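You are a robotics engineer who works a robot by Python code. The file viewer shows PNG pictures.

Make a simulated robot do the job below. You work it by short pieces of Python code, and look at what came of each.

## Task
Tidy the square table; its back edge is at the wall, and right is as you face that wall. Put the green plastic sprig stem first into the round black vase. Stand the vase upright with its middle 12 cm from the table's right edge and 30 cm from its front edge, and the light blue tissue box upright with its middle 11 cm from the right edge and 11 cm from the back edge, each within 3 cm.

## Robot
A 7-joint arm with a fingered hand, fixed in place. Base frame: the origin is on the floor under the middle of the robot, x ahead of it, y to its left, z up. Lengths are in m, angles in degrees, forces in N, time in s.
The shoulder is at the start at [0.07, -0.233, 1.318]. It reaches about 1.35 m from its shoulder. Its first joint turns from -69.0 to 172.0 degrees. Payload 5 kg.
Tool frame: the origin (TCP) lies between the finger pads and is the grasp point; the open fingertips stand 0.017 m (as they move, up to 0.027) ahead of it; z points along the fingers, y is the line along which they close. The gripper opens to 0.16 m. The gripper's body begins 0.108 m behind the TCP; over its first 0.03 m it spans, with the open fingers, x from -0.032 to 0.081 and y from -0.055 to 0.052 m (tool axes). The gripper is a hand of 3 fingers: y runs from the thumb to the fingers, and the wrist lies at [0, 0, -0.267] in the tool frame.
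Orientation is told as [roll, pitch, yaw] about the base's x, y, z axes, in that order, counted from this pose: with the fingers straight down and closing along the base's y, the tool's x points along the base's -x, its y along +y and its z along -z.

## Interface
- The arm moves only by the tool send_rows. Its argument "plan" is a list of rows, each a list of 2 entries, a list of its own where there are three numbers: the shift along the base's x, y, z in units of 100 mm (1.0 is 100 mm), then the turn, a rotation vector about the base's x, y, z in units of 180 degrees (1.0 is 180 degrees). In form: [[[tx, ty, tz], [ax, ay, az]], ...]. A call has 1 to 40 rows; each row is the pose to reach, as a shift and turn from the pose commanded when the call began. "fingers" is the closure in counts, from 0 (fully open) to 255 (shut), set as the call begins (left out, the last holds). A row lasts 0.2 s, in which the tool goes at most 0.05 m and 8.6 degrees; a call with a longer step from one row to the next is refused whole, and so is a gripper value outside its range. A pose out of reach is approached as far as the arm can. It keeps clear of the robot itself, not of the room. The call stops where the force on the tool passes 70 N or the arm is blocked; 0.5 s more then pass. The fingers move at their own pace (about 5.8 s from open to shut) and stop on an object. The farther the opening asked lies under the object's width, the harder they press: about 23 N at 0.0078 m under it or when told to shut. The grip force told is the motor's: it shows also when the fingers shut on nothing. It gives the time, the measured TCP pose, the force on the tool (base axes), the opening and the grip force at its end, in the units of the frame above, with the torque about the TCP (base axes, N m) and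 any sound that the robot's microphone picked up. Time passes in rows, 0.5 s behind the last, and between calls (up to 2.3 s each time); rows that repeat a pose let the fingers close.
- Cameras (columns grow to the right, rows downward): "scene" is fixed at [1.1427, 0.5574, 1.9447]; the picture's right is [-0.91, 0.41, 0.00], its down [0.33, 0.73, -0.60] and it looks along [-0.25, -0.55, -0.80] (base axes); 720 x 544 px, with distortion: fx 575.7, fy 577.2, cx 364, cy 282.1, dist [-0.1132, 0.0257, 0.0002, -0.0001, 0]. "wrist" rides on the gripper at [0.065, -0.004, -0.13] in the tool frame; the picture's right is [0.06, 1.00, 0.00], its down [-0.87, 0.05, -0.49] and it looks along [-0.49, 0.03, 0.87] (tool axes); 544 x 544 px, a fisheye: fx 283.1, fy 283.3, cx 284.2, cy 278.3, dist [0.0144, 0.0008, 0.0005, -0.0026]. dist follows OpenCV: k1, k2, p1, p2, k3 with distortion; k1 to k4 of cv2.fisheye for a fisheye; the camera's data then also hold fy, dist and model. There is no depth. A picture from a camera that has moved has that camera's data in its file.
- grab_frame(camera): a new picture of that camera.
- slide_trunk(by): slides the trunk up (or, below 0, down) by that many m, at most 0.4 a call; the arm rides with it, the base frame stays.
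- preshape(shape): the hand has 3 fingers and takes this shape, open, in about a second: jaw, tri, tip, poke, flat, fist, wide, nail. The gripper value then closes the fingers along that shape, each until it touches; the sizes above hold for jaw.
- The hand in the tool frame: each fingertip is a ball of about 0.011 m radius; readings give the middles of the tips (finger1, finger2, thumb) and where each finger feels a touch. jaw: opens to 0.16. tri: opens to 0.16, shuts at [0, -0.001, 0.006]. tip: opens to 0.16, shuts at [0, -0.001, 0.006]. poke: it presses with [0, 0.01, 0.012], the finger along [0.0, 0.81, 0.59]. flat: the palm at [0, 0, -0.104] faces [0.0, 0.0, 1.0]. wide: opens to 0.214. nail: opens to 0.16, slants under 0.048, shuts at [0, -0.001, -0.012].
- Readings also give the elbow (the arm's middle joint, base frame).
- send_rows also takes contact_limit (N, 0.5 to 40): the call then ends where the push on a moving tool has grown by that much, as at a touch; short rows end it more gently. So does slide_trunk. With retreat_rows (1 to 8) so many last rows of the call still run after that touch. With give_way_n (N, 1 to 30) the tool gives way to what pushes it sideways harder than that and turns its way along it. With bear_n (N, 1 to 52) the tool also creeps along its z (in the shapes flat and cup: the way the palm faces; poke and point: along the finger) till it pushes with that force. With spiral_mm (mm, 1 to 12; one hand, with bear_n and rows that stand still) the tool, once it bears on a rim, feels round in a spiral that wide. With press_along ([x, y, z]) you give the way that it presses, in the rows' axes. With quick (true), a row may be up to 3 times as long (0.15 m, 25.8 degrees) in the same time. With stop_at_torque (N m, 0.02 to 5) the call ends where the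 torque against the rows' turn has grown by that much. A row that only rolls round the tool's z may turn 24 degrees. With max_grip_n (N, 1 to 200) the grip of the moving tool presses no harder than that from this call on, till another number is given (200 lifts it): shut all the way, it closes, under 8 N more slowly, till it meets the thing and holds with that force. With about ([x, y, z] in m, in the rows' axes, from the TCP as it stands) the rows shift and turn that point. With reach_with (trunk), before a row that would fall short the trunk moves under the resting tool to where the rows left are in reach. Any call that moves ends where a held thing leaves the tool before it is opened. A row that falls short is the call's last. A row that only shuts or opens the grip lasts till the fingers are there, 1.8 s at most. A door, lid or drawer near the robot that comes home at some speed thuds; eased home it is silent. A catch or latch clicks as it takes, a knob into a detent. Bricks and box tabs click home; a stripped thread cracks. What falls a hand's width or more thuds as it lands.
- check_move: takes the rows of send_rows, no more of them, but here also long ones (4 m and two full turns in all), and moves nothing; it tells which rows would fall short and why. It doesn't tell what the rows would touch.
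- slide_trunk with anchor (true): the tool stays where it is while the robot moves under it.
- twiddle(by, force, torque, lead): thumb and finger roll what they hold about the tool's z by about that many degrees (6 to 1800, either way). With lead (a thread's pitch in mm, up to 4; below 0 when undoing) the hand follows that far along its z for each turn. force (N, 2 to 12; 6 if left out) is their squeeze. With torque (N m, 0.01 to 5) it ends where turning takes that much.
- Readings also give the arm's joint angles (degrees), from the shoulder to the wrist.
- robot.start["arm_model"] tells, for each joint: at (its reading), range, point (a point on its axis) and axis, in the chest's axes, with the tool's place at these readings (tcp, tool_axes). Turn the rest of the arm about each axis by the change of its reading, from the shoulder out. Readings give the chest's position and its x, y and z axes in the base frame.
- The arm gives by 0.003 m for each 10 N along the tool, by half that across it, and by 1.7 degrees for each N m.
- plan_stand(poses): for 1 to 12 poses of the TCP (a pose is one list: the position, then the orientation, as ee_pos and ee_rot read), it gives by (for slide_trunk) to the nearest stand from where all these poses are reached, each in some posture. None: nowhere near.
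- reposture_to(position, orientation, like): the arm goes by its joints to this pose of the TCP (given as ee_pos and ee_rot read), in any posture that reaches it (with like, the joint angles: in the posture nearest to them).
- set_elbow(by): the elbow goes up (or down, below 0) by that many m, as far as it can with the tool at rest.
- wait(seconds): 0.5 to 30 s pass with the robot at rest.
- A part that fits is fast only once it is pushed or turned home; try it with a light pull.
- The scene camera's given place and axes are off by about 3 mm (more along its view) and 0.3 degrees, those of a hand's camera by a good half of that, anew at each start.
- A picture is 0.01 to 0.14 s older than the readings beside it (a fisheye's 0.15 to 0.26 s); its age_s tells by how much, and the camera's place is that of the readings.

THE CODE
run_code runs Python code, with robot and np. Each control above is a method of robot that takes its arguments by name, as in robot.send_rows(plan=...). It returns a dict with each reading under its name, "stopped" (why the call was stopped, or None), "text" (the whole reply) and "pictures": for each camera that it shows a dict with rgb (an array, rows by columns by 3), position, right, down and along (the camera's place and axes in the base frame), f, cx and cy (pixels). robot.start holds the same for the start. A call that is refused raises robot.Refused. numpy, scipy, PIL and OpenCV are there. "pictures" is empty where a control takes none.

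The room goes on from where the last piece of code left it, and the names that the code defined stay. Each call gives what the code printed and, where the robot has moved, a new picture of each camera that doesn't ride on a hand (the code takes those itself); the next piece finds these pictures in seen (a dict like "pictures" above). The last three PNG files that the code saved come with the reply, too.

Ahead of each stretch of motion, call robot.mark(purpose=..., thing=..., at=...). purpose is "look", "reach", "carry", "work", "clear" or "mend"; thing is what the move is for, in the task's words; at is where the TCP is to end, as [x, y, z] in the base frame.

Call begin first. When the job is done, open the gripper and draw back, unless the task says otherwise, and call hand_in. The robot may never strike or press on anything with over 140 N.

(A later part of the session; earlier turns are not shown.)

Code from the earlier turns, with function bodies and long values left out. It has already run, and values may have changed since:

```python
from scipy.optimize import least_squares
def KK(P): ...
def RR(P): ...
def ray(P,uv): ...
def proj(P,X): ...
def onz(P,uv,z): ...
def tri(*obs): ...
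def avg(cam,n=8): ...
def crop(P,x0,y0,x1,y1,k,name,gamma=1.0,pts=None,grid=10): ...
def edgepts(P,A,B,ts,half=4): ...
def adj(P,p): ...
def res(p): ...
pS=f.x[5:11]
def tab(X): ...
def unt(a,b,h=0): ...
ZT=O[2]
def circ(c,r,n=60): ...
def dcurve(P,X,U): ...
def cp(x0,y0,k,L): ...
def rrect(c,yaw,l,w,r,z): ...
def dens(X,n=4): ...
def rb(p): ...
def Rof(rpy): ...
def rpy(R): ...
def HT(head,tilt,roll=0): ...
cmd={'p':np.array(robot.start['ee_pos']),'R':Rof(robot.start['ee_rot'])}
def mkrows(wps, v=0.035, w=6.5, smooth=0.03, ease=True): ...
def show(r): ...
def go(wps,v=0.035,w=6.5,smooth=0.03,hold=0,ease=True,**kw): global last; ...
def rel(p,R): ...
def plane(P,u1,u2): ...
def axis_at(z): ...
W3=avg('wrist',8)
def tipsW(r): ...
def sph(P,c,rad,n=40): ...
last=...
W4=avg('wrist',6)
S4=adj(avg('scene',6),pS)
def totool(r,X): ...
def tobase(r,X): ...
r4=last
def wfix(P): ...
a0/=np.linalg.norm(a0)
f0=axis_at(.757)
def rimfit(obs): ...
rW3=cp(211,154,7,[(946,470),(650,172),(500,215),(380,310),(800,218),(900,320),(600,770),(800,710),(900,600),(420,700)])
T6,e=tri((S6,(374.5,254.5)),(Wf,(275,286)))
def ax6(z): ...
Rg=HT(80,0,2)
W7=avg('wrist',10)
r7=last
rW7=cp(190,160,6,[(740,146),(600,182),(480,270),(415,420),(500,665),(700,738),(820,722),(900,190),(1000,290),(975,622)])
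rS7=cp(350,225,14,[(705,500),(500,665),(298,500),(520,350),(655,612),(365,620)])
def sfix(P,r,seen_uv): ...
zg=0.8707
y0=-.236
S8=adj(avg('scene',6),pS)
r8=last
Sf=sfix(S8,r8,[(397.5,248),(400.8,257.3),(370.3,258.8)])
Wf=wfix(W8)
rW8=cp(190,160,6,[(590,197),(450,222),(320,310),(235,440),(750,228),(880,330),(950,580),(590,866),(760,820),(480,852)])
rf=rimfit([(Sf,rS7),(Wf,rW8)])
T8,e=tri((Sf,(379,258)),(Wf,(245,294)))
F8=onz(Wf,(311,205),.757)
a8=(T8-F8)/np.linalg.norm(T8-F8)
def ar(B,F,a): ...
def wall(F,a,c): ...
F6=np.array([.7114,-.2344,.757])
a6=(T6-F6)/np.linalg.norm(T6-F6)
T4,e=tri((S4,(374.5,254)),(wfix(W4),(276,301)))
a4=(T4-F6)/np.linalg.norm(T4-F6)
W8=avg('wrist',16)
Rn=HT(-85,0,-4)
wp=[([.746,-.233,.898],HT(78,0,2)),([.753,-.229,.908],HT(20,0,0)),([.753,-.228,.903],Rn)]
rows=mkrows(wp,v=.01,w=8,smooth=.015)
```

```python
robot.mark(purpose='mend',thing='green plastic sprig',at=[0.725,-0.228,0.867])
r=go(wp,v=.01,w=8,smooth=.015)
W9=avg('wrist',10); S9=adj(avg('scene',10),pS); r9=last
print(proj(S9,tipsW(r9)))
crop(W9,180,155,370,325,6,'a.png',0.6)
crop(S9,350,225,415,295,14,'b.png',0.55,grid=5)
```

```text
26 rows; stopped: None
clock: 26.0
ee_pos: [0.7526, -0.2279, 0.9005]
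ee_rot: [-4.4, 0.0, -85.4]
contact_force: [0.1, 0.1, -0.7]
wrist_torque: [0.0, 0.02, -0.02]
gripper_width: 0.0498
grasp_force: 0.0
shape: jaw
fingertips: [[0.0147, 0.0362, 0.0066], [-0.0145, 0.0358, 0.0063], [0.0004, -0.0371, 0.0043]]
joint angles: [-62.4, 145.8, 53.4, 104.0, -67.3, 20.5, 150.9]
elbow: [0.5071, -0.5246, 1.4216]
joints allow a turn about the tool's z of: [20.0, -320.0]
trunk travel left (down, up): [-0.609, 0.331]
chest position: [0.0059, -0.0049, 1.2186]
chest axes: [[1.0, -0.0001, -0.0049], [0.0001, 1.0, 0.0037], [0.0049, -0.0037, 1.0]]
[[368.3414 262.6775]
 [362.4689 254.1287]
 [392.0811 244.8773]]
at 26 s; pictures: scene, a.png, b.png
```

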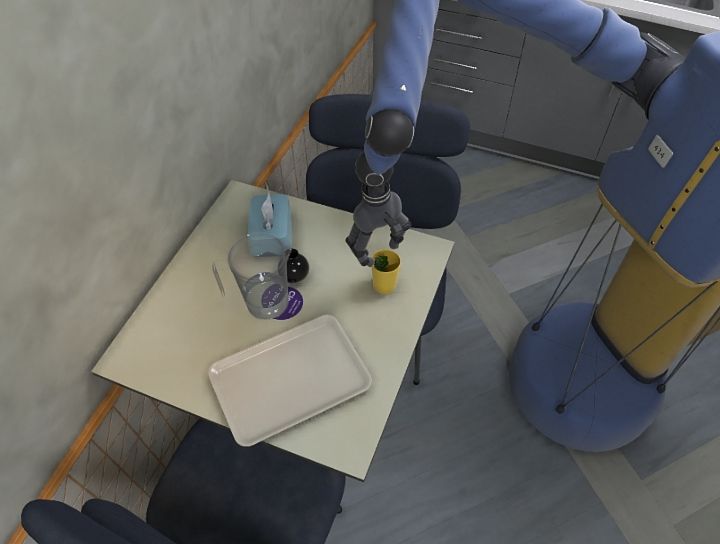

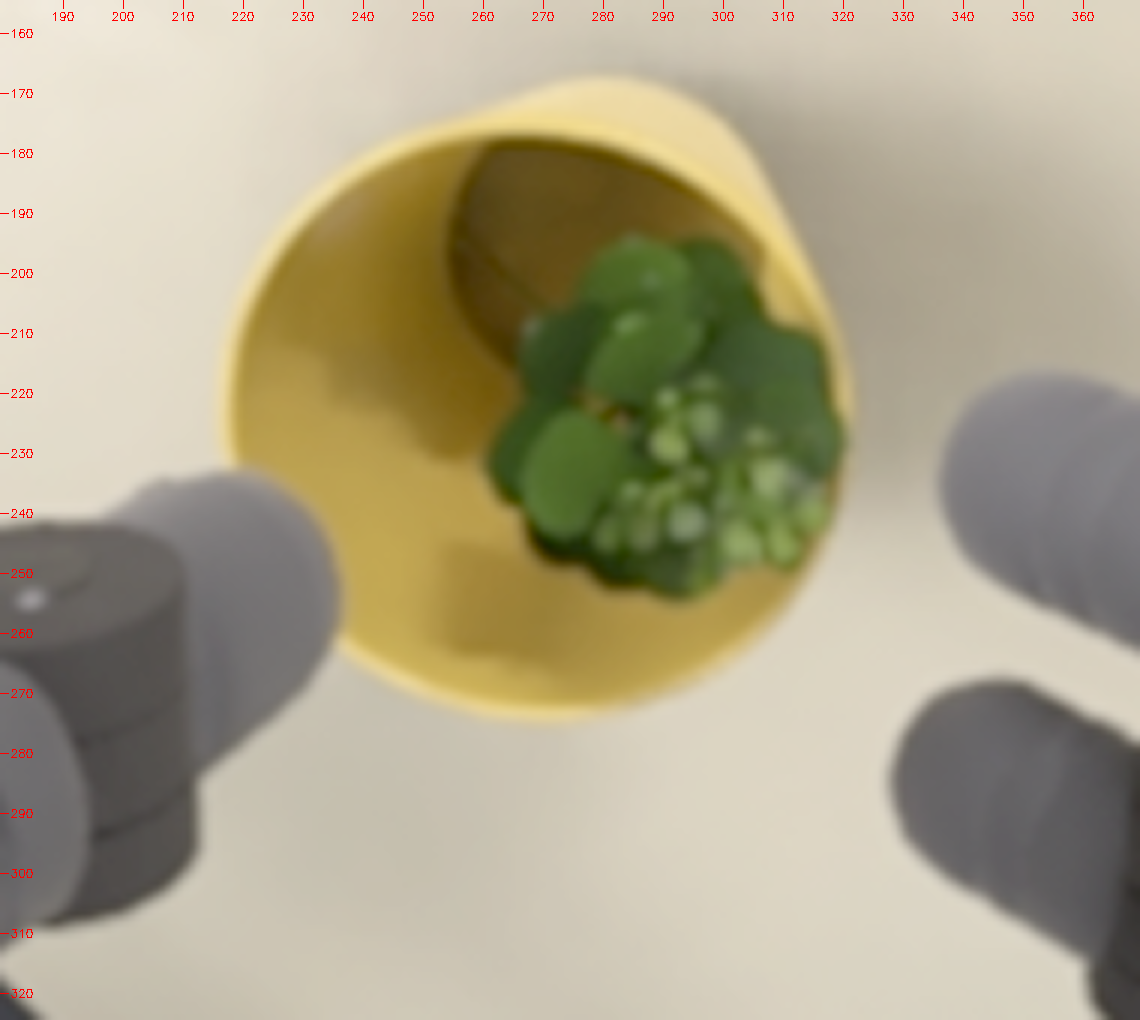

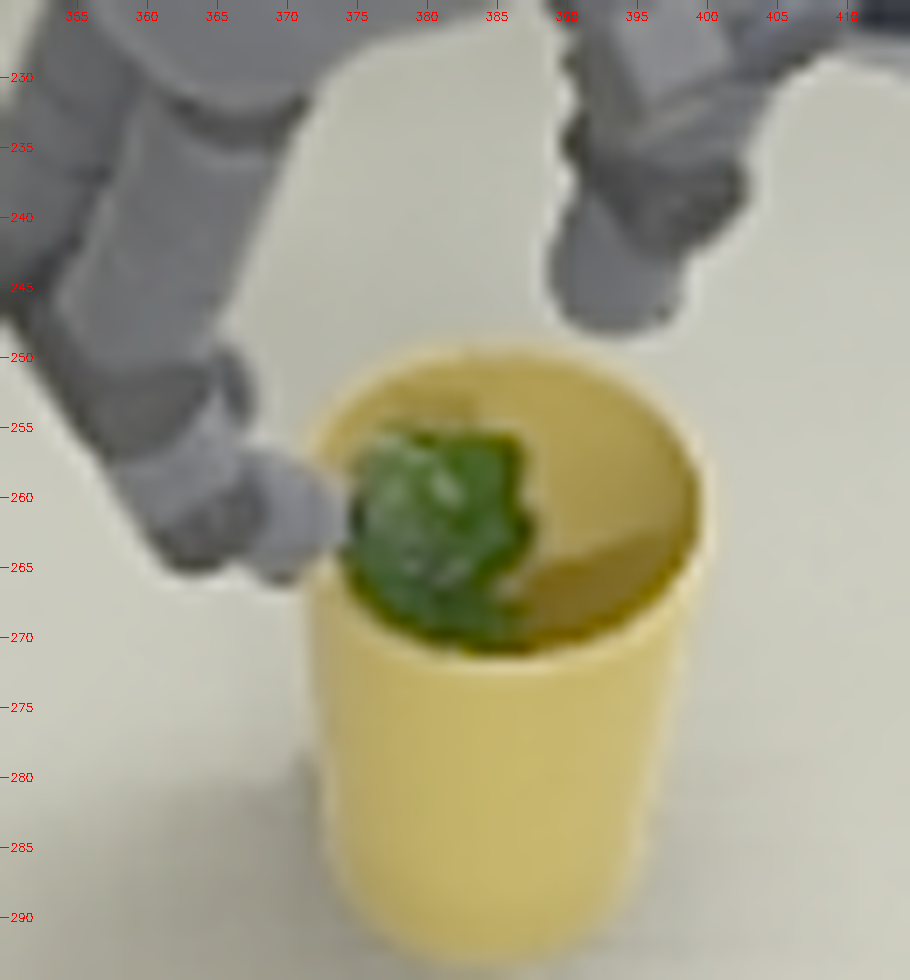

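```python
Sf=sfix(S9,r9,[(369.7,261.3),(363.7,253),(393.2,244.2)]); Wf=wfix(W9)
rW9=cp(180,155,6,[(520,128),(400,150),(290,230),(225,400),(540,712),(400,678),(700,678),(800,590),(848,420),(800,280),(680,170)])
print(rimfit([(Sf,rS7),(Wf,rW9)]))
def rim1(P,U,rad=.0353):
    g=least_squares(lambda p:dcurve(P,circ(p[:3],rad,120),U),[.733,-.227,.851]); return g.x,g.cost
for P,U in [(W3,rW3),(W7,rW7),(W8,rW8),(W9,rW9)]: print(rim1(wfix(P),U))
print(rimfit([(wfix(W8),rW8),(Wf,rW9)]))
print('top',tri((wfix(W8),(245,294)),(Wf,(305,239))),tri((wfix(W8),(240.5,291.5)),(Wf,(303,245))))
print('foot',onz(Wf,(256,194),.757))
for z in (.855,.86): print([onz(Wf,u,z) for u in [(290,224),(261,228),(320,228),(290,194),(290,254)]])
```

```text
(array([ 0.7356, -0.2264,  0.8508,  0.0356]), np.float64(1.3541008093329372))
(array([ 0.7355, -0.2276,  0.852 ]), np.float64(2.1872558813279785))
(array([ 0.7395, -0.2296,  0.8505]), np.float64(0.7657328541180718))
(array([ 0.736 , -0.2282,  0.8529]), np.float64(0.3981383573362544))
(array([ 0.7357, -0.2257,  0.8527]), np.float64(0.8873841320029103))
(array([ 0.7357, -0.2268,  0.8497,  0.0359]), np.float64(2.335218963356286))
top (array([ 0.7602, -0.2198,  0.8782]), [array([-0.,  0.]), array([-0., -0.])]) (array([ 0.7607, -0.2229,  0.8806]), [array([ 2.1, -0.1]), array([1.7, 0.6])])
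foot [ 0.7115 -0.2269  0.757 ]
[array([ 0.7501, -0.2199,  0.855 ]), array([ 0.7315, -0.2259,  0.855 ]), array([ 0.77  , -0.2192,  0.855 ]), array([ 0.7471, -0.2   ,  0.855 ]), array([ 0.7534, -0.2414,  0.855 ])]
[array([ 0.7501, -0.2183,  0.86  ]), array([ 0.732 , -0.2241,  0.86  ]), array([ 0.7695, -0.2175,  0.86  ]), array([ 0.7472, -0.1989,  0.86  ]), array([ 0.7534, -0.2391,  0.86  ])]
at 26 s; pictures: none, as the robot has not moved
```

```python
cmd['p']=np.array(r9['ee_pos']); cmd['R']=Rof(r9['ee_rot'])
Rn=HT(-82,0,-4)
r=go([([.7495,-.2208,.8728],Rn),([.730,-.2237,.8722],Rn),([.724,-.2246,.868],Rn)],v=.005,smooth=.003,fingers=183,contact_limit=2.5)
W10=avg('wrist',6); S10=adj(avg('scene',6),pS); r10=last
crop(W10,200,160,390,330,6,'a.png',0.6)
crop(S10,355,225,420,295,14,'b.png',0.55,grid=5)
```

```text
14 rows; stopped: None
clock: 29.3
ee_pos: [0.7233, -0.2245, 0.8706]
ee_rot: [-3.9, -0.2, -82.0]
contact_force: [0.7, -0.1, 1.9]
wrist_torque: [0.03, -0.07, 0.0]
gripper_width: 0.0466
grasp_force: 0.0
shape: jaw
fingertips: [[0.0148, 0.033, 0.0063], [-0.0155, 0.0336, 0.0058], [0.0003, -0.0354, 0.0044]]
touch: [[0.0079, 0.0284, 0.0096], [-0.0104, 0.0294, 0.0143], -]
joint angles: [-63.5, 145.0, 52.2, 108.5, -64.9, 16.6, 151.0]
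elbow: [0.5072, -0.5328, 1.413]
joints allow a turn about the tool's z of: [20.0, -320.0]
trunk travel left (down, up): [-0.609, 0.331]
chest position: [0.0054, -0.005, 1.2186]
chest axes: [[1.0, 0.0, -0.0045], [0.0, 1.0, 0.0038], [0.0045, -0.0038, 1.0]]
at 29 s; pictures: scene, a.png, b.png
```

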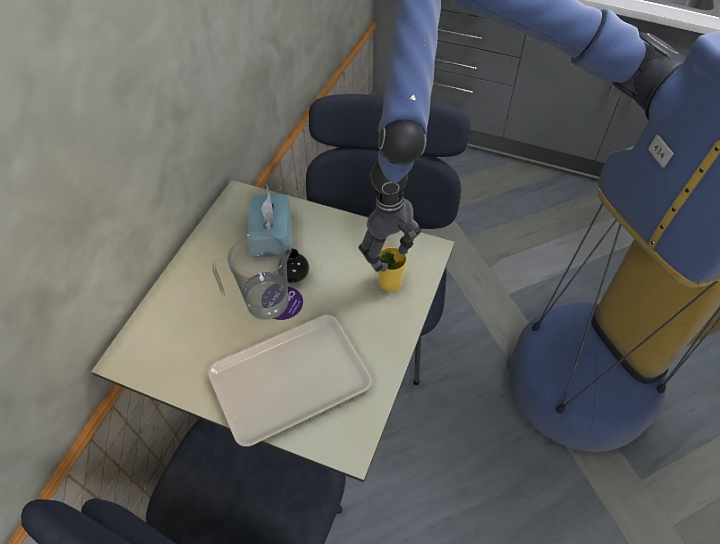

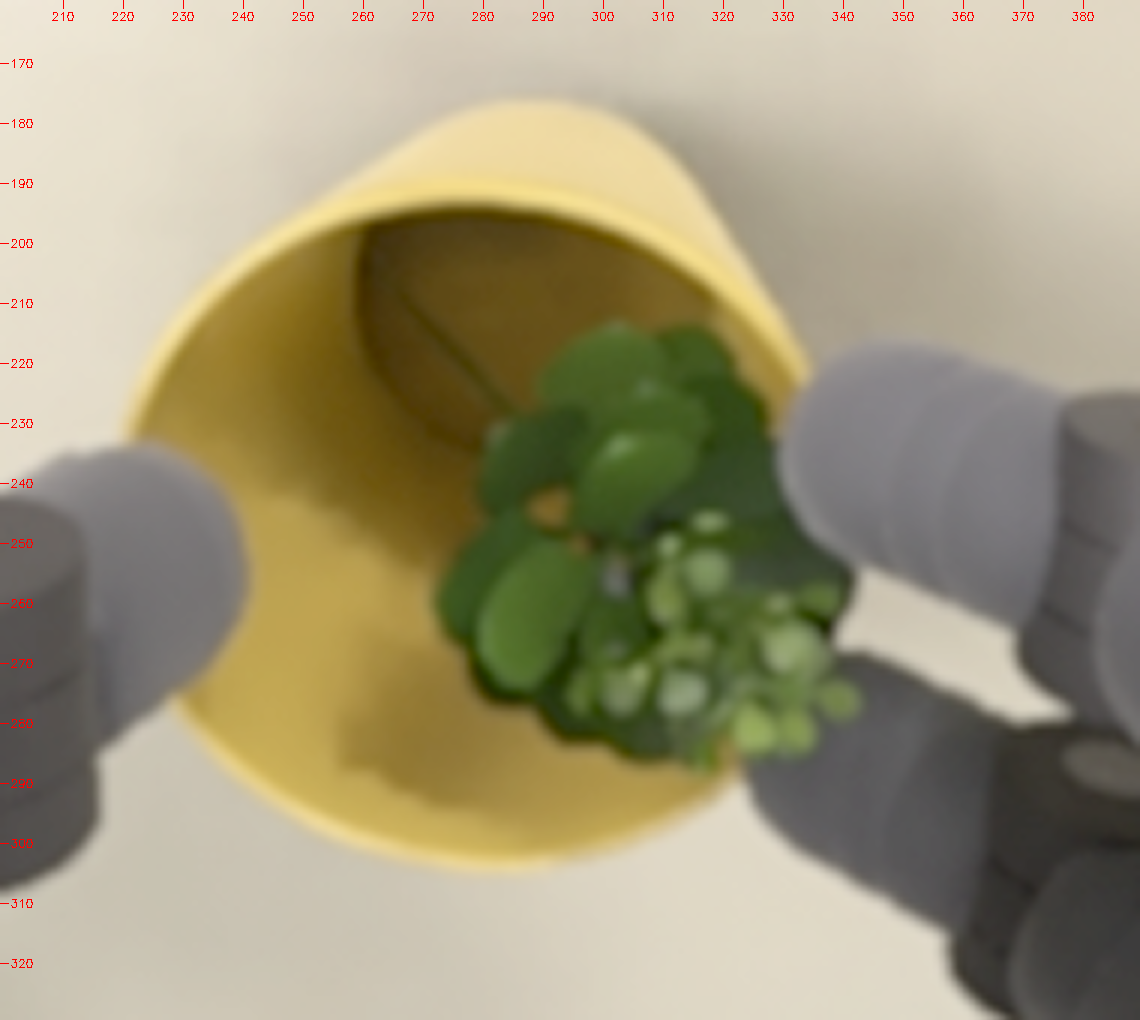

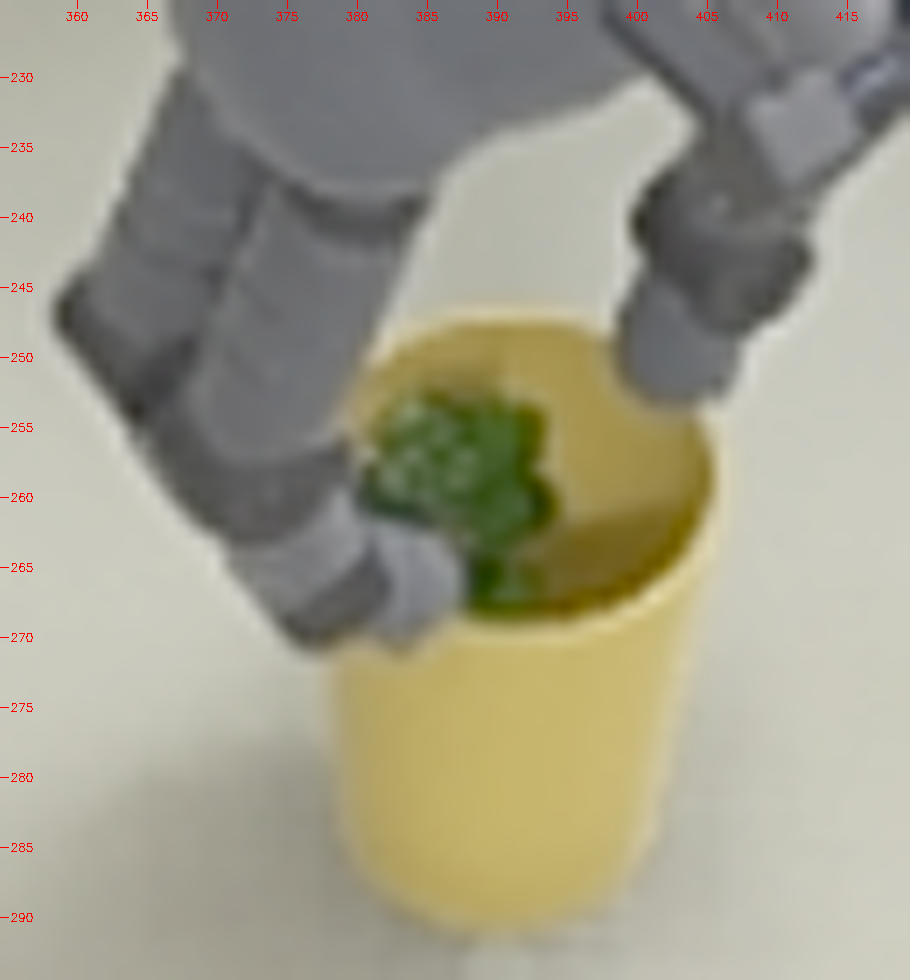

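```python
print(proj(S10,tipsW(r10)))
Wf=wfix(W10)
rW10=cp(200,160,6,[(470,192),(350,208),(220,290),(135,420),(620,210),(740,290),(800,365),(500,865),(320,828),(190,718),(650,838),(730,785)])
rS10=cp(355,225,14,[(722,470),(520,634),(520,312),(670,585),(400,345),(620,615)])
q=rim1(Wf,rW10); print(q); Cc=q[0]
Sf=dict(S10); Sf['position']=S10['position']-(RR(S10)[:,0]*1.2-RR(S10)[:,1]*1.0)*.00235
print(rimfit([(Sf,rS10),(Wf,rW10)]))
bS=cp(355,225,14,[(500,935),(362,860),(638,860),(420,918),(580,916)])
print(least_squares(lambda p:dcurve(Sf,circ([p[0],p[1],ZT],.028),bS),[.72,-.22]).x)
F=onz(Wf,(266,207.5),.757); print('foot',F)
d=ray(Wf,(327,274)); T=min([Wf['position']+d*s for s in np.arange(.1,.18,.0005)],key=lambda X:abs(np.linalg.norm(X-F)-.134)); a=(T-F)/np.linalg.norm(T-F); print(T,a)
for nm,B in zip(['f1','f2','th','c1','c2'],list(tipsW(r10))+[tobase(r10,c) for c in r10['touch'][:2]]):
    print(nm,B,'cup rad %.4f'%np.linalg.norm(B[:2]-Cc[:2]),ar(B,F,a))
W10=avg('wrist',16)
crop(W10,255,190,365,305,9,'a.png',0.5)
```

```text
[[381.8857 267.276 ]
 [374.7755 258.9457]
 [401.9646 249.8505]]
(array([ 0.7173, -0.2233,  0.8546]), np.float64(1.1423405251046133))
(array([ 0.7173, -0.2231,  0.855 ,  0.0352]), np.float64(3.036894008042787))
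[ 0.7197 -0.2282]
foot [ 0.6976 -0.2274  0.757 ]
[ 0.741  -0.216   0.8833] [0.3239 0.0853 0.9422]
f1 [ 0.7534 -0.2054  0.862 ] cup rad 0.0404 (np.float64(0.1189), np.float64(0.0221))
f2 [ 0.7583 -0.2353  0.8626] cup rad 0.0427 (np.float64(0.1185), np.float64(0.0292))
th [ 0.688  -0.2292  0.8686] cup rad 0.0299 (np.float64(0.1019), np.float64(0.0466))
c1 [ 0.7496 -0.2129  0.8591] cup rad 0.0340 (np.float64(0.1142), np.float64(0.0167))
c2 [ 0.7528 -0.2309  0.8544] cup rad 0.0364 (np.float64(0.1093), np.float64(0.0243))
at 29 s; pictures: a.png
```

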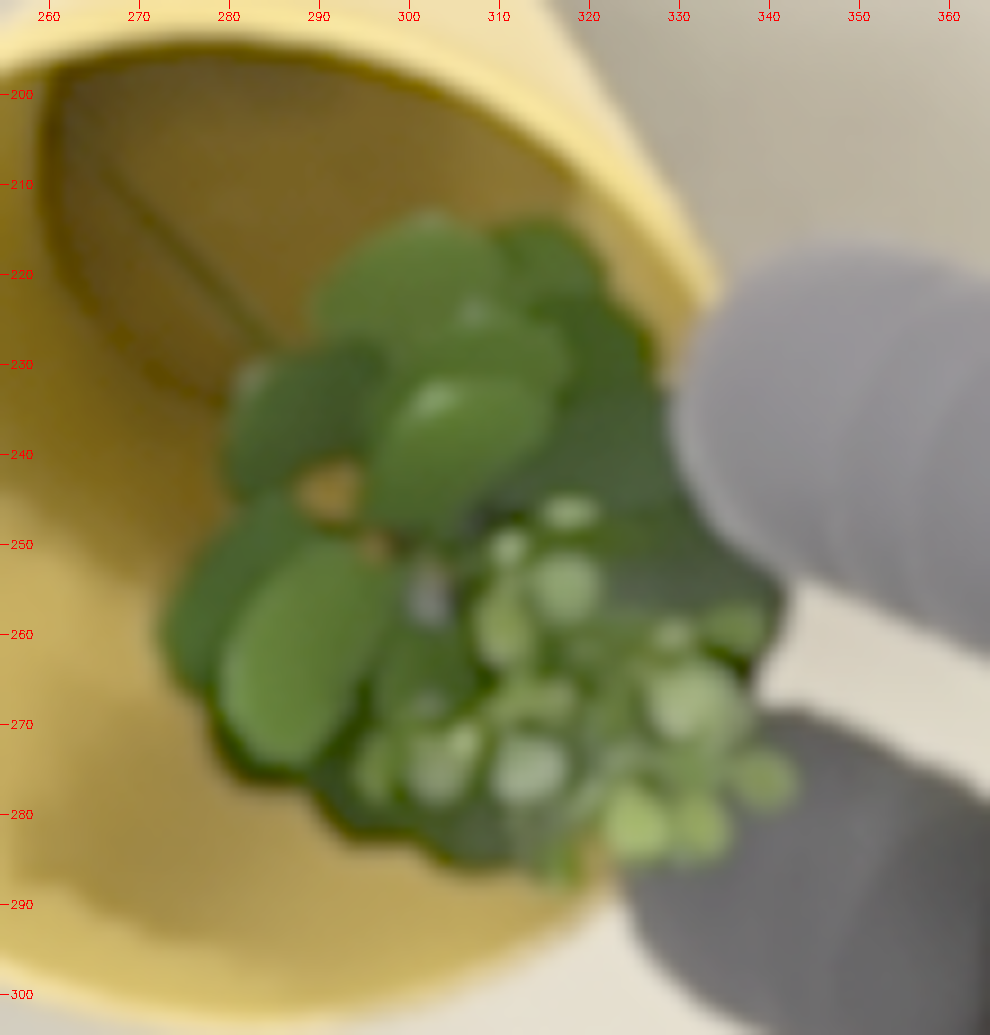

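```python
p0=cmd['p'].copy(); dv=np.array([-np.cos(np.radians(3)),-np.sin(np.radians(3)),0]); Z=np.array([0,0,1.])
r=go([(p0+.004*Z+[.001,.002,0],Rn),(p0+.008*dv+.0085*Z+[0,.002,0],Rn),(p0+.016*dv+.0115*Z+[0,.001,0],Rn)],v=.004,smooth=.002)
W11=avg('wrist',10); S11=adj(avg('scene',10),pS); r11=last
crop(W11,200,160,390,330,6,'a.png',0.6)
crop(S11,360,225,425,295,14,'b.png',0.55,grid=5)
```

```text
8 rows; stopped: None
clock: 31.2
ee_pos: [0.7086, -0.2249, 0.8817]
ee_rot: [-3.9, -0.1, -81.9]
contact_force: [0.6, 0.1, 0.0]
wrist_torque: [0.02, 0.02, -0.02]
gripper_width: 0.0458
grasp_force: 0.1
shape: jaw
fingertips: [[0.0148, 0.033, 0.0063], [-0.015, 0.033, 0.007], [0.0003, -0.0354, 0.0044]]
joint angles: [-62.1, 144.2, 52.3, 110.9, -65.3, 16.8, 152.3]
elbow: [0.498, -0.5389, 1.423]
joints allow a turn about the tool's z of: [20.0, -320.0]
trunk travel left (down, up): [-0.609, 0.331]
chest position: [0.0054, -0.0051, 1.2186]
chest axes: [[1.0, 0.0, -0.0045], [0.0, 1.0, 0.0039], [0.0045, -0.0039, 1.0]]
at 31 s; pictures: scene, a.png, b.png
```

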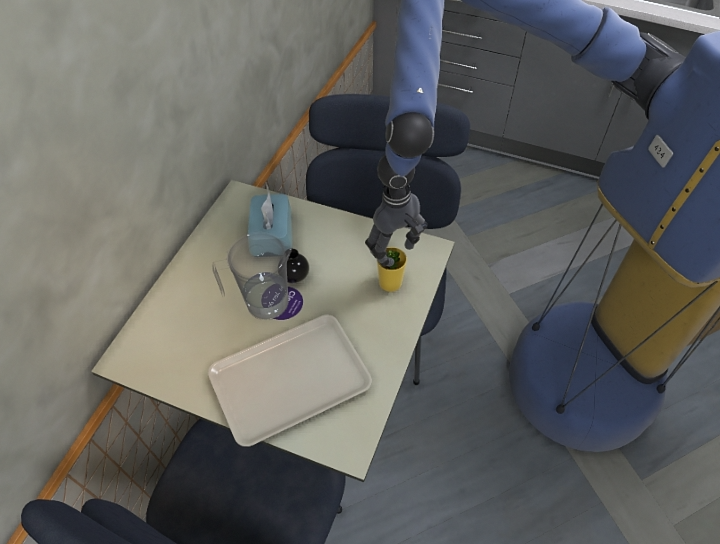

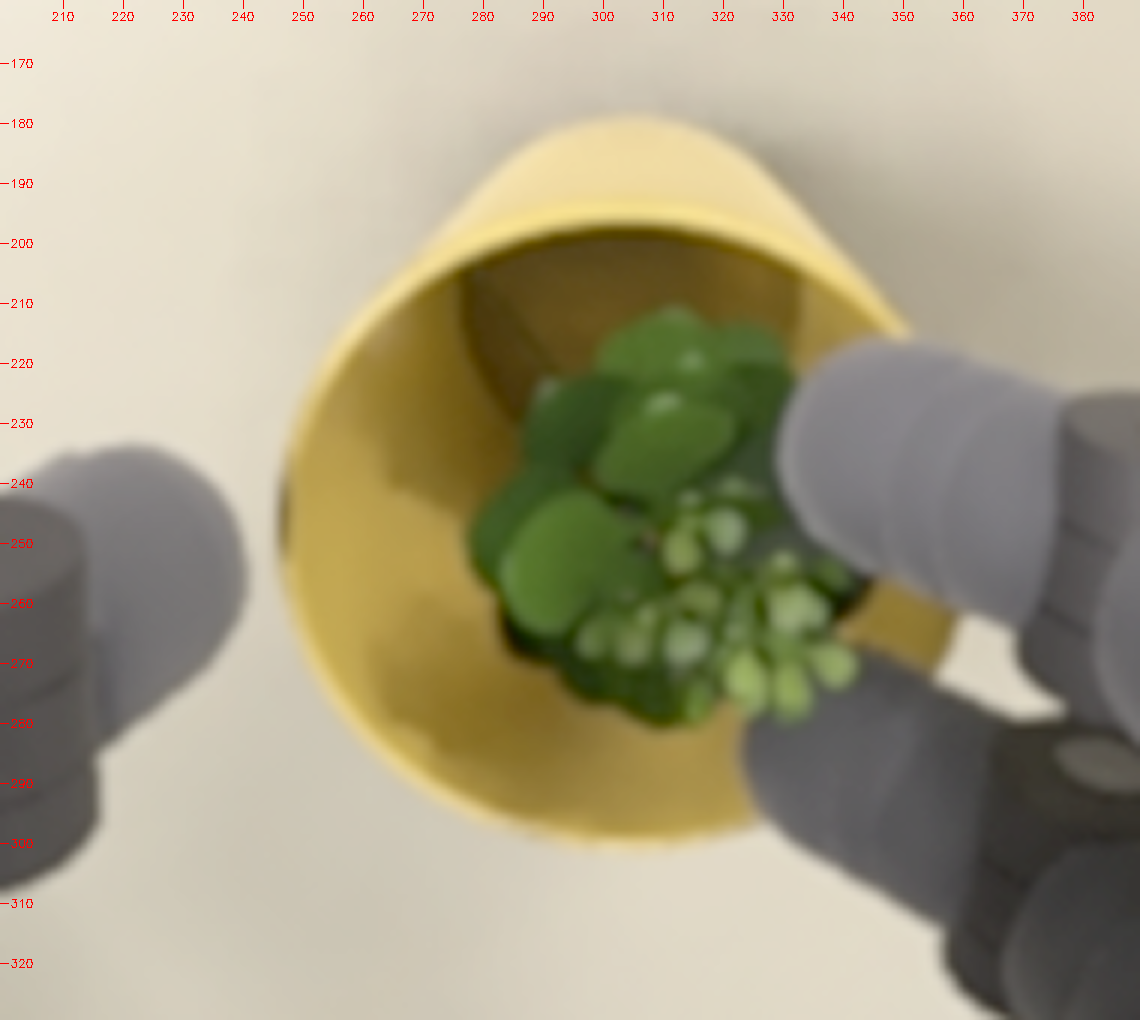

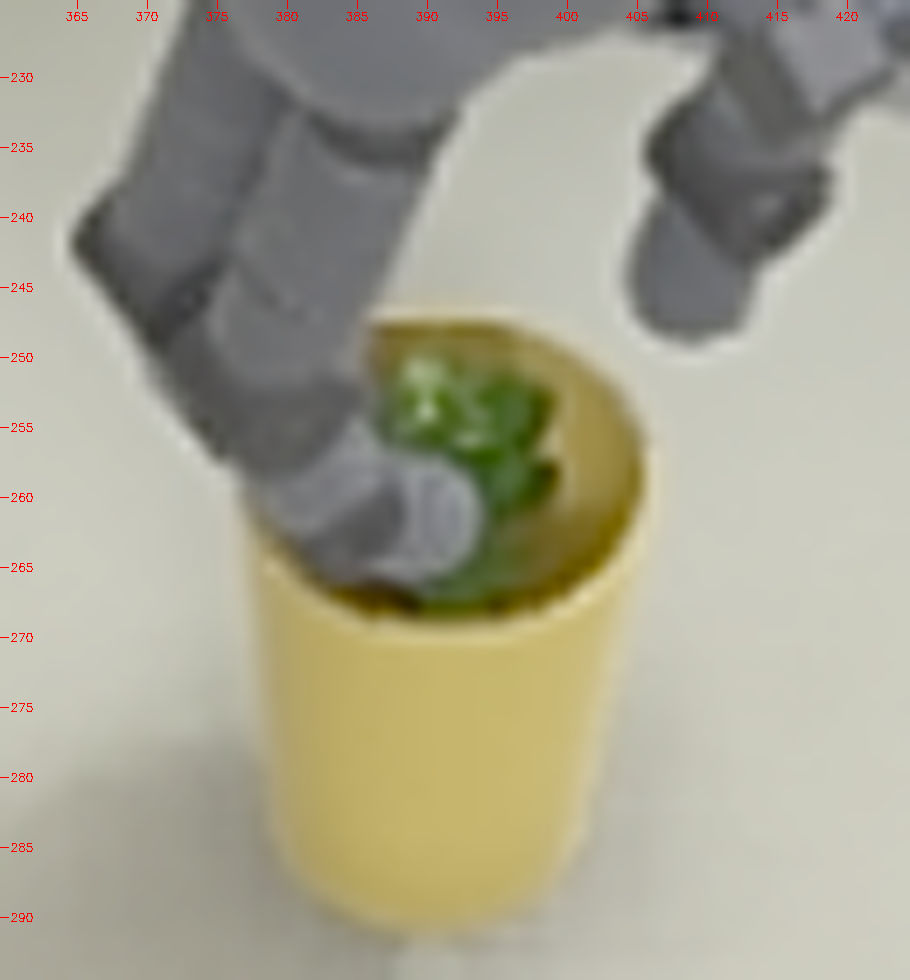

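```python
print(proj(S11,tipsW(r11)))
Wf=wfix(W11)
Sf=dict(S11); dd=(np.array([(389.7,261.3),(408.8,244.6)])-proj(S11,tipsW(r11))[[0,2]]).mean(0); print(dd); Sf['position']=S11['position']-(RR(S11)[:,0]*dd[0]+RR(S11)[:,1]*dd[1])*.00235
rW11=cp(200,160,6,[(630,215),(500,235),(370,325),(283,520),(760,235),(880,310),(370,735),(500,818),(650,843),(955,640)])
q=rim1(Wf,rW11); print(q); Cc=q[0]; print(rimfit([(Sf,rS10),(Wf,rW11)]))
F=onz(Wf,(280.5,210),.758); print('foot',F)
T,e=tri((Sf,(390,252.5)),(Wf,(327,268))); print(T,e,np.linalg.norm(T-F))
d=ray(Wf,(327,268)); T=min([Wf['position']+d*s for s in np.arange(.1,.18,.0005)],key=lambda X:abs(np.linalg.norm(X-F)-.134)); a=(T-F)/np.linalg.norm(T-F); print(T,a,np.degrees(np.arccos(a[2])))
for nm,B in zip(['f1','f2','th'],tipsW(r11)):
    print(nm,B,'cup rad %.4f'%np.linalg.norm(B[:2]-Cc[:2]),ar(B,F,a))
print('head',F+.107*a,totool(r11,F+.107*a))
```

```text
[[387.4963 262.2634]
 [380.6222 254.3039]
 [407.5006 244.8472]]
[ 1.7515 -0.6053]
(array([ 0.7182, -0.2265,  0.8543]), np.float64(0.5084732927257571))
(array([ 0.7184, -0.2275,  0.852 ,  0.0358]), np.float64(1.250450220842421))
foot [ 0.6966 -0.2319  0.758 ]
[ 0.7288 -0.2207  0.8844] [array([0.3, 0.4]), array([0.4, 2.4])] 0.130914823126952
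[ 0.7276 -0.2179  0.8876] [0.2313 0.1042 0.9673] 14.694317863346942
f1 [ 0.7387 -0.2057  0.8731] cup rad 0.0292 (np.float64(0.1238), np.float64(0.0195))
f2 [ 0.7428 -0.2352  0.8725] cup rad 0.0262 (np.float64(0.1211), np.float64(0.0244))
th [ 0.6733 -0.2296  0.8797] cup rad 0.0450 (np.float64(0.1126), np.float64(0.0518))
head [ 0.7213 -0.2207  0.8615] [0.0024 0.0145 0.0193]
at 31 s; pictures: none, as the robot has not moved
```

```python
off=cmd['p']-np.array(r11['ee_pos'])
Rn=HT(-82,0,-5)
robot.mark(purpose='mend',thing='green plastic sprig',at=[0.708,-0.230,0.869])
path=[[.7005,-.2285,.8857],[.693,-.232,.8880],[.700,-.231,.8850],[.7035,-.2305,.879],[.7035,-.2305,.8688]]
r=go([(np.array(p)+off,Rn) for p in path],v=.004,smooth=.001,contact_limit=2.0)
W12=avg('wrist',10); S12=adj(avg('scene',10),pS); r12=last
crop(W12,200,160,390,330,6,'a.png',0.6)
crop(S12,360,225,425,295,14,'b.png',0.55,grid=5)
```

```text
13 rows; stopped: None
clock: 34.1
ee_pos: [0.7037, -0.2303, 0.8687]
ee_rot: [-5.0, 0.1, -82.0]
contact_force: [-0.1, -0.4, 0.7]
wrist_torque: [0.01, -0.03, 0.0]
gripper_width: 0.0458
grasp_force: 0.0
shape: jaw
fingertips: [[0.0148, 0.033, 0.0063], [-0.015, 0.033, 0.007], [0.0003, -0.0354, 0.0044]]
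joint angles: [-63.0, 143.9, 52.1, 110.6, -65.3, 17.1, 151.8]
elbow: [0.5018, -0.5411, 1.4085]
joints allow a turn about the tool's z of: [20.0, -320.0]
trunk travel left (down, up): [-0.609, 0.331]
chest position: [0.0052, -0.005, 1.2178]
chest axes: [[1.0, 0.0, -0.0046], [0.0, 1.0, 0.0039], [0.0046, -0.0039, 1.0]]
at 34 s; pictures: scene, a.png, b.png
```

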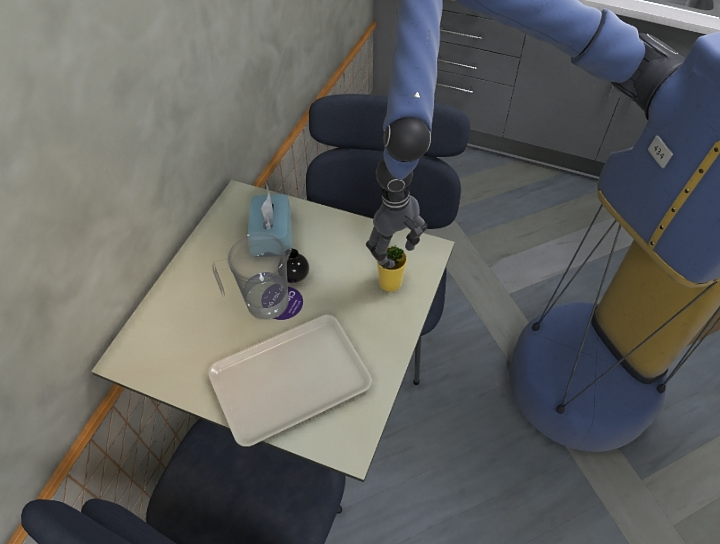

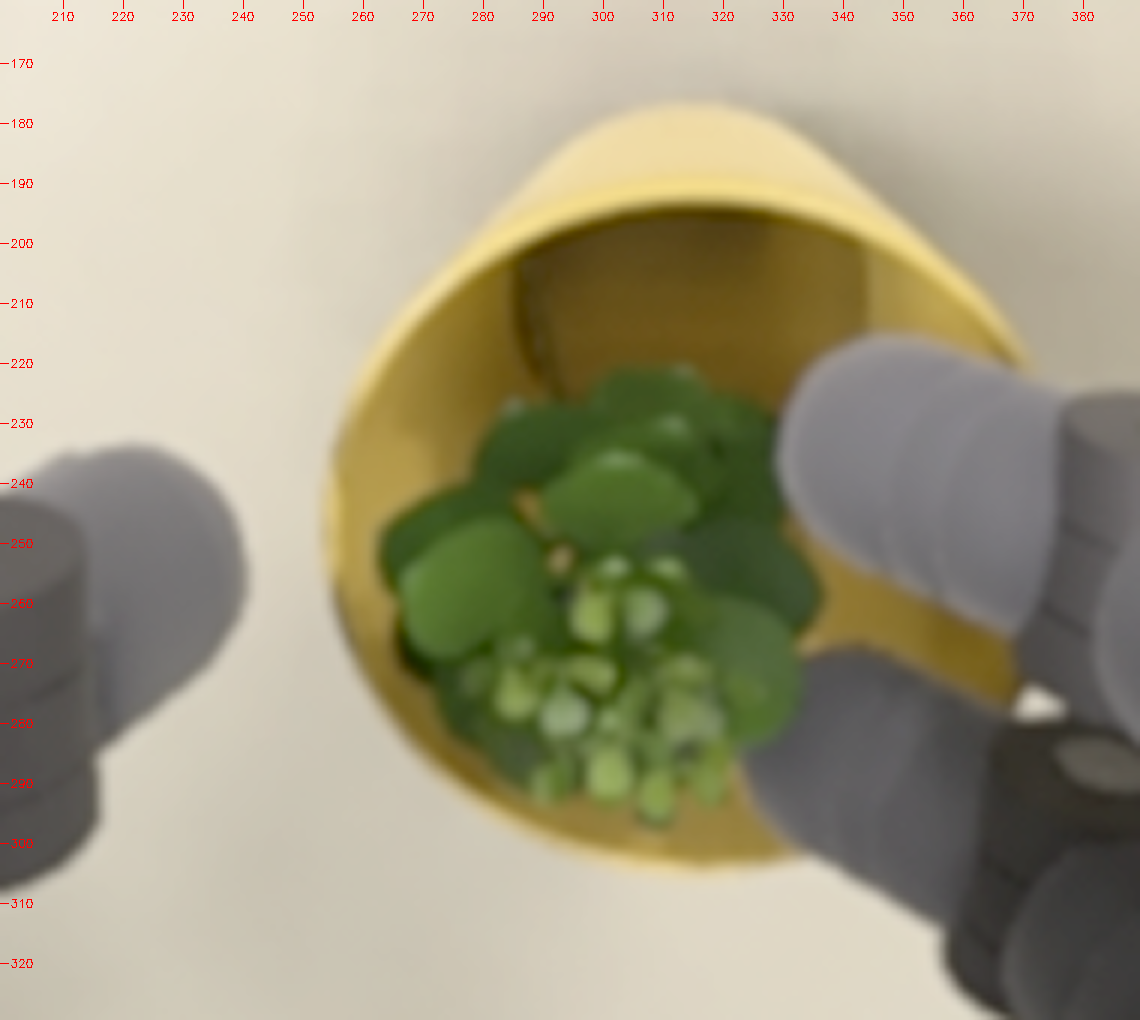

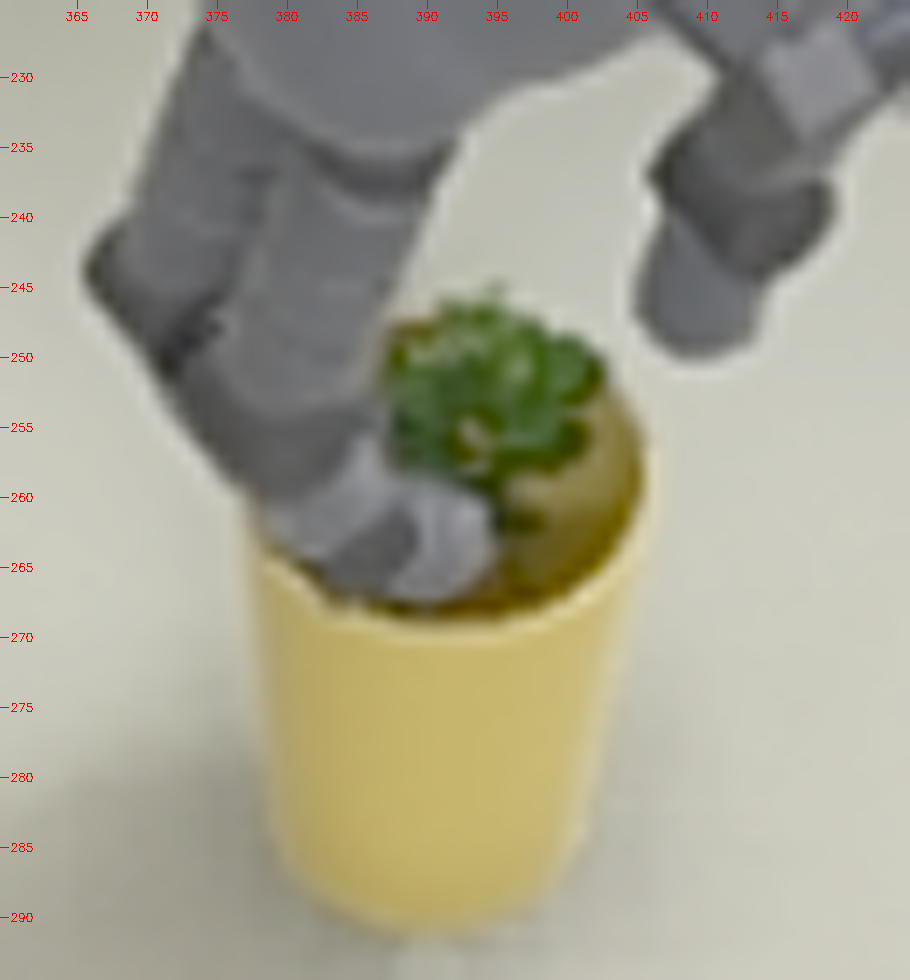

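```python
r=go([(cmd['p']+[.0065,.001,0],Rn)],v=.0017,ease=False,hold=6,fingers=255,max_grip_n=6)
W13=avg('wrist',8); S13=adj(avg('scene',8),pS); r13=last
if r.get('touch'):
    for t,c in zip(r['fingertips'],r['touch']):
        if c: d=np.array(c)-t; print(d/np.linalg.norm(d),np.linalg.norm(d))
crop(W13,200,160,390,330,6,'a.png',0.6)
crop(S13,360,225,425,295,14,'b.png',0.55,grid=5)
```

```text
10 rows; stopped: None
clock: 36.2
ee_pos: [0.7089, -0.2283, 0.869]
ee_rot: [-5.0, 0.1, -82.0]
contact_force: [0.2, -0.6, 0.1]
mean force: [-0.08, 0.05, -0.13]
wrist_torque: [0.03, 0.03, -0.02]
gripper_width: 0.0294
grasp_force: 5.7
shape: jaw
fingertips: [[0.0154, 0.0253, 0.0057], [-0.015, 0.0243, 0.0066], [0.0002, -0.0282, 0.0055]]
touch: [[0.0102, 0.0171, 0.0085], [-0.0109, 0.0156, 0.0067], [0.0008, -0.0194, 0.0044]]
joint angles: [-63.1, 144.3, 52.0, 109.7, -65.2, 17.4, 151.3]
elbow: [0.5029, -0.5359, 1.4105]
joints allow a turn about the tool's z of: [20.0, -320.0]
trunk travel left (down, up): [-0.609, 0.331]
chest position: [0.0052, -0.0049, 1.2178]
chest axes: [[1.0, 0.0, -0.0046], [0.0, 1.0, 0.0039], [0.0046, -0.0039, 1.0]]
[-0.5146 -0.8114  0.2771] 0.010105444077327825
[ 0.4263 -0.9045  0.0104] 0.00961821189203066
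[ 0.0675  0.99   -0.1238] 0.008888756943465153
at 36 s; pictures: scene, a.png, b.png
```

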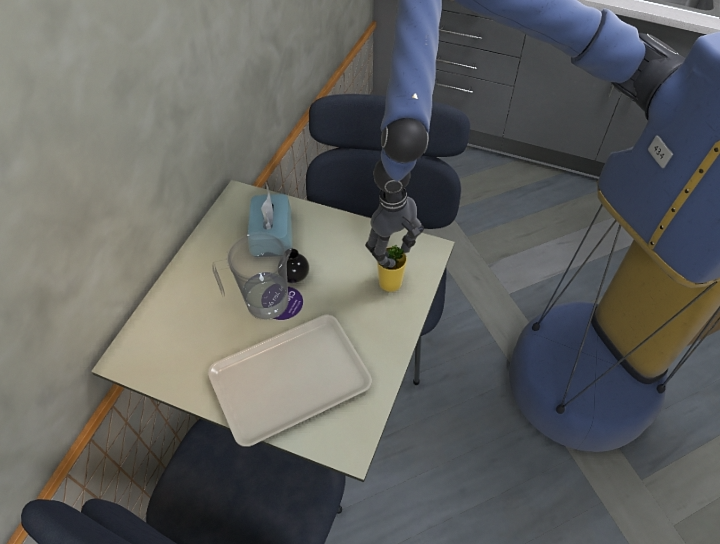

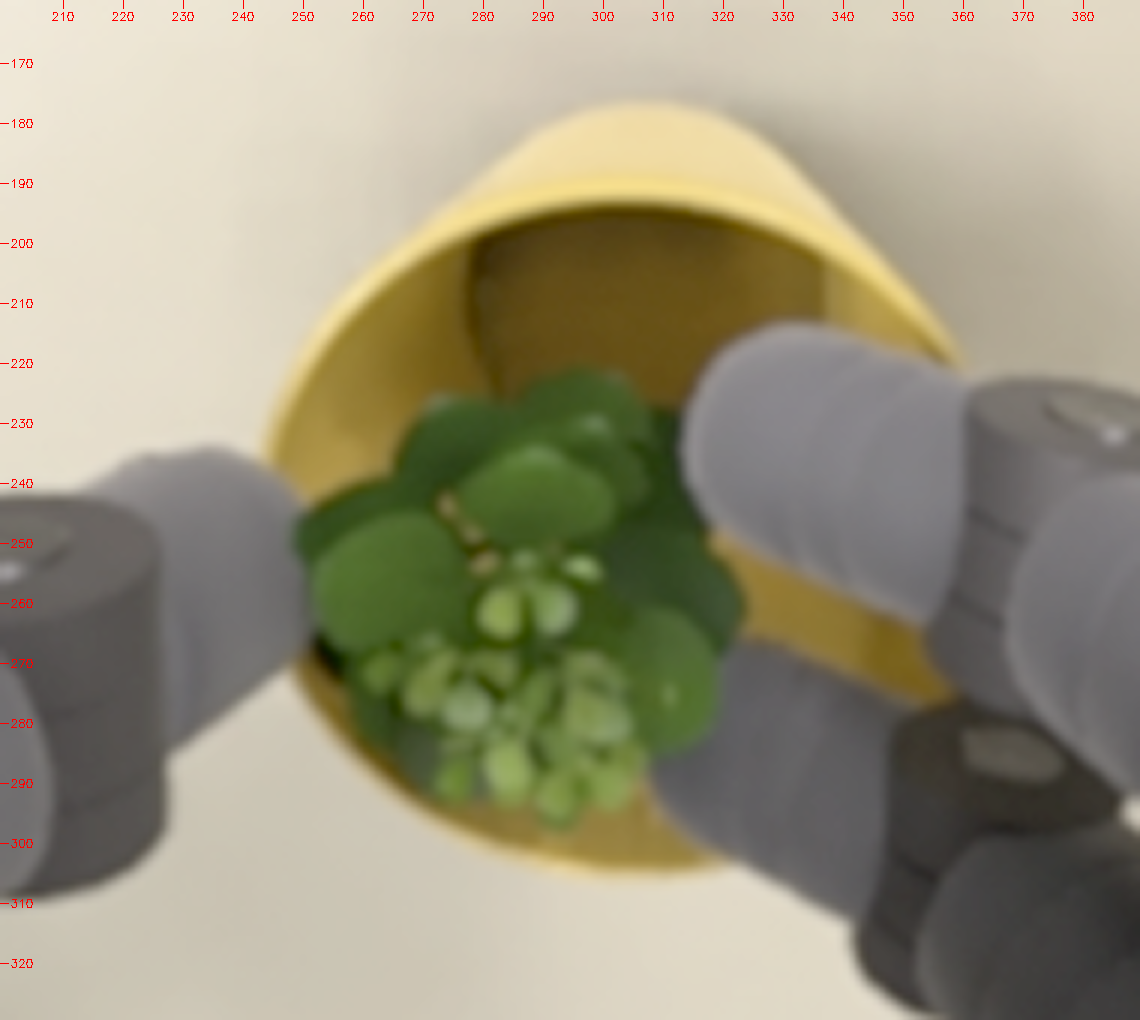

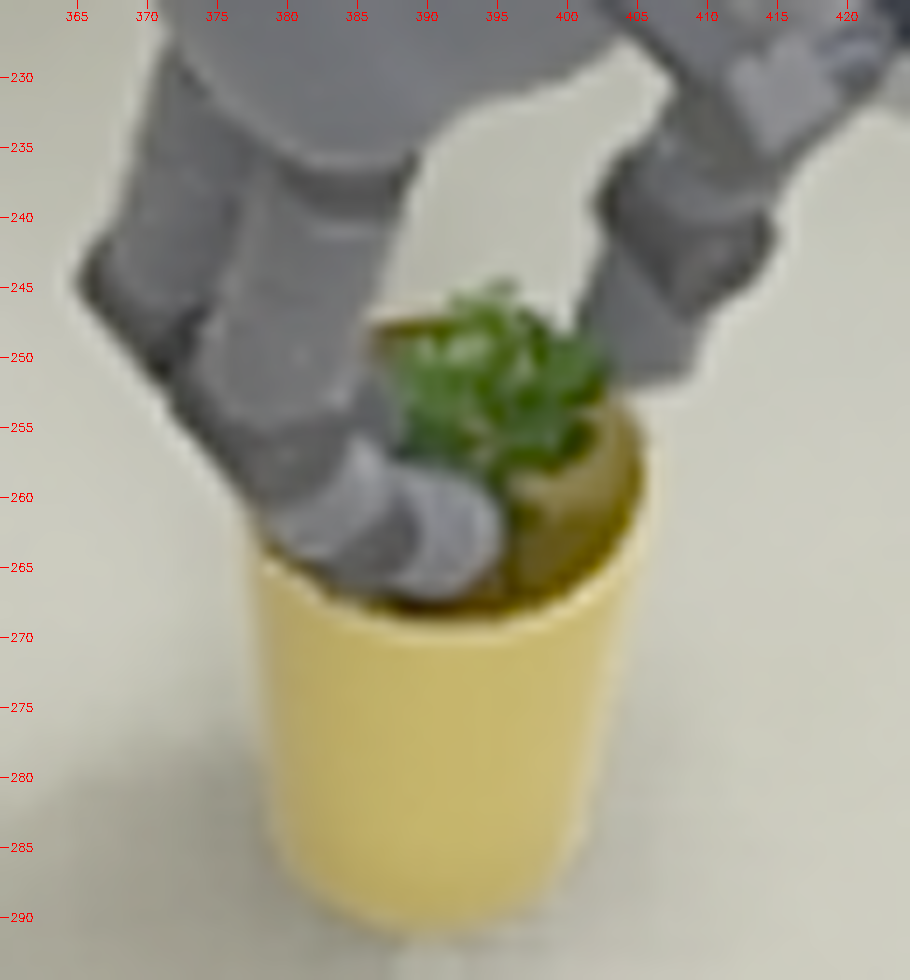

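```python
robot.mark(purpose='carry',thing='green plastic sprig',at=[0.927,-0.358,0.9])
wp=[(cmd['p']+[.008,.001,.135],Rn),([.88,-.345,.995],HT(40,5,0))]
rows=mkrows(wp,v=.016,w=7,smooth=.03); print(len(rows)); t=robot.check_move(plan=rows)['text']; print(t)
assert 'every row' in t
r=go(wp,v=.016,w=7,smooth=.03)
W14=avg('wrist',12); S14=adj(avg('scene',12),pS); r14=last
print(proj(S14,tipsW(r14)))
crop(W14,0,0,544,544,2,'a.png',0.8,grid=50)
crop(W14,190,150,330,290,8,'b.png',0.6)
crop(S14,265,195,345,290,11,'c.png',0.7,grid=5)
```

```text
28
every row is in reach
fingertips at the last pose, as now bent (base frame): [[0.853, -0.335, 0.99], [0.877, -0.316, 0.991], [0.899, -0.366, 0.992]]
28 rows; stopped: None
clock: 42.1
ee_pos: [0.8801, -0.343, 0.9971]
ee_rot: [0.2, -5.0, 40.1]
contact_force: [1.1, -1.0, 0.1]
wrist_torque: [0.01, 0.0, 0.03]
gripper_width: 0.029
grasp_force: 5.7
shape: jaw
fingertips: [[0.0147, 0.0228, 0.0059], [-0.015, 0.0243, 0.0066], [0.0002, -0.0282, 0.0055]]
touch: [[0.0101, 0.0152, 0.0099], [-0.0105, 0.0158, 0.0059], [-0.0004, -0.0177, 0.0038]]
joint angles: [-51.2, 146.7, 37.6, 89.3, -56.0, 30.9, 12.0]
elbow: [0.4642, -0.5213, 1.4981]
joints allow a turn about the tool's z of: [170.0, -180.0]
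trunk travel left (down, up): [-0.609, 0.331]
chest position: [0.0069, -0.0047, 1.2192]
chest axes: [[1.0, 0.0, -0.0049], [0.0, 1.0, 0.0042], [0.0049, -0.0042, 1.0]]
[[319.2405 206.9397]
 [313.5878 215.0737]
 [296.8519 203.8205]]
at 42 s; pictures: scene, a.png, b.png, c.png
```

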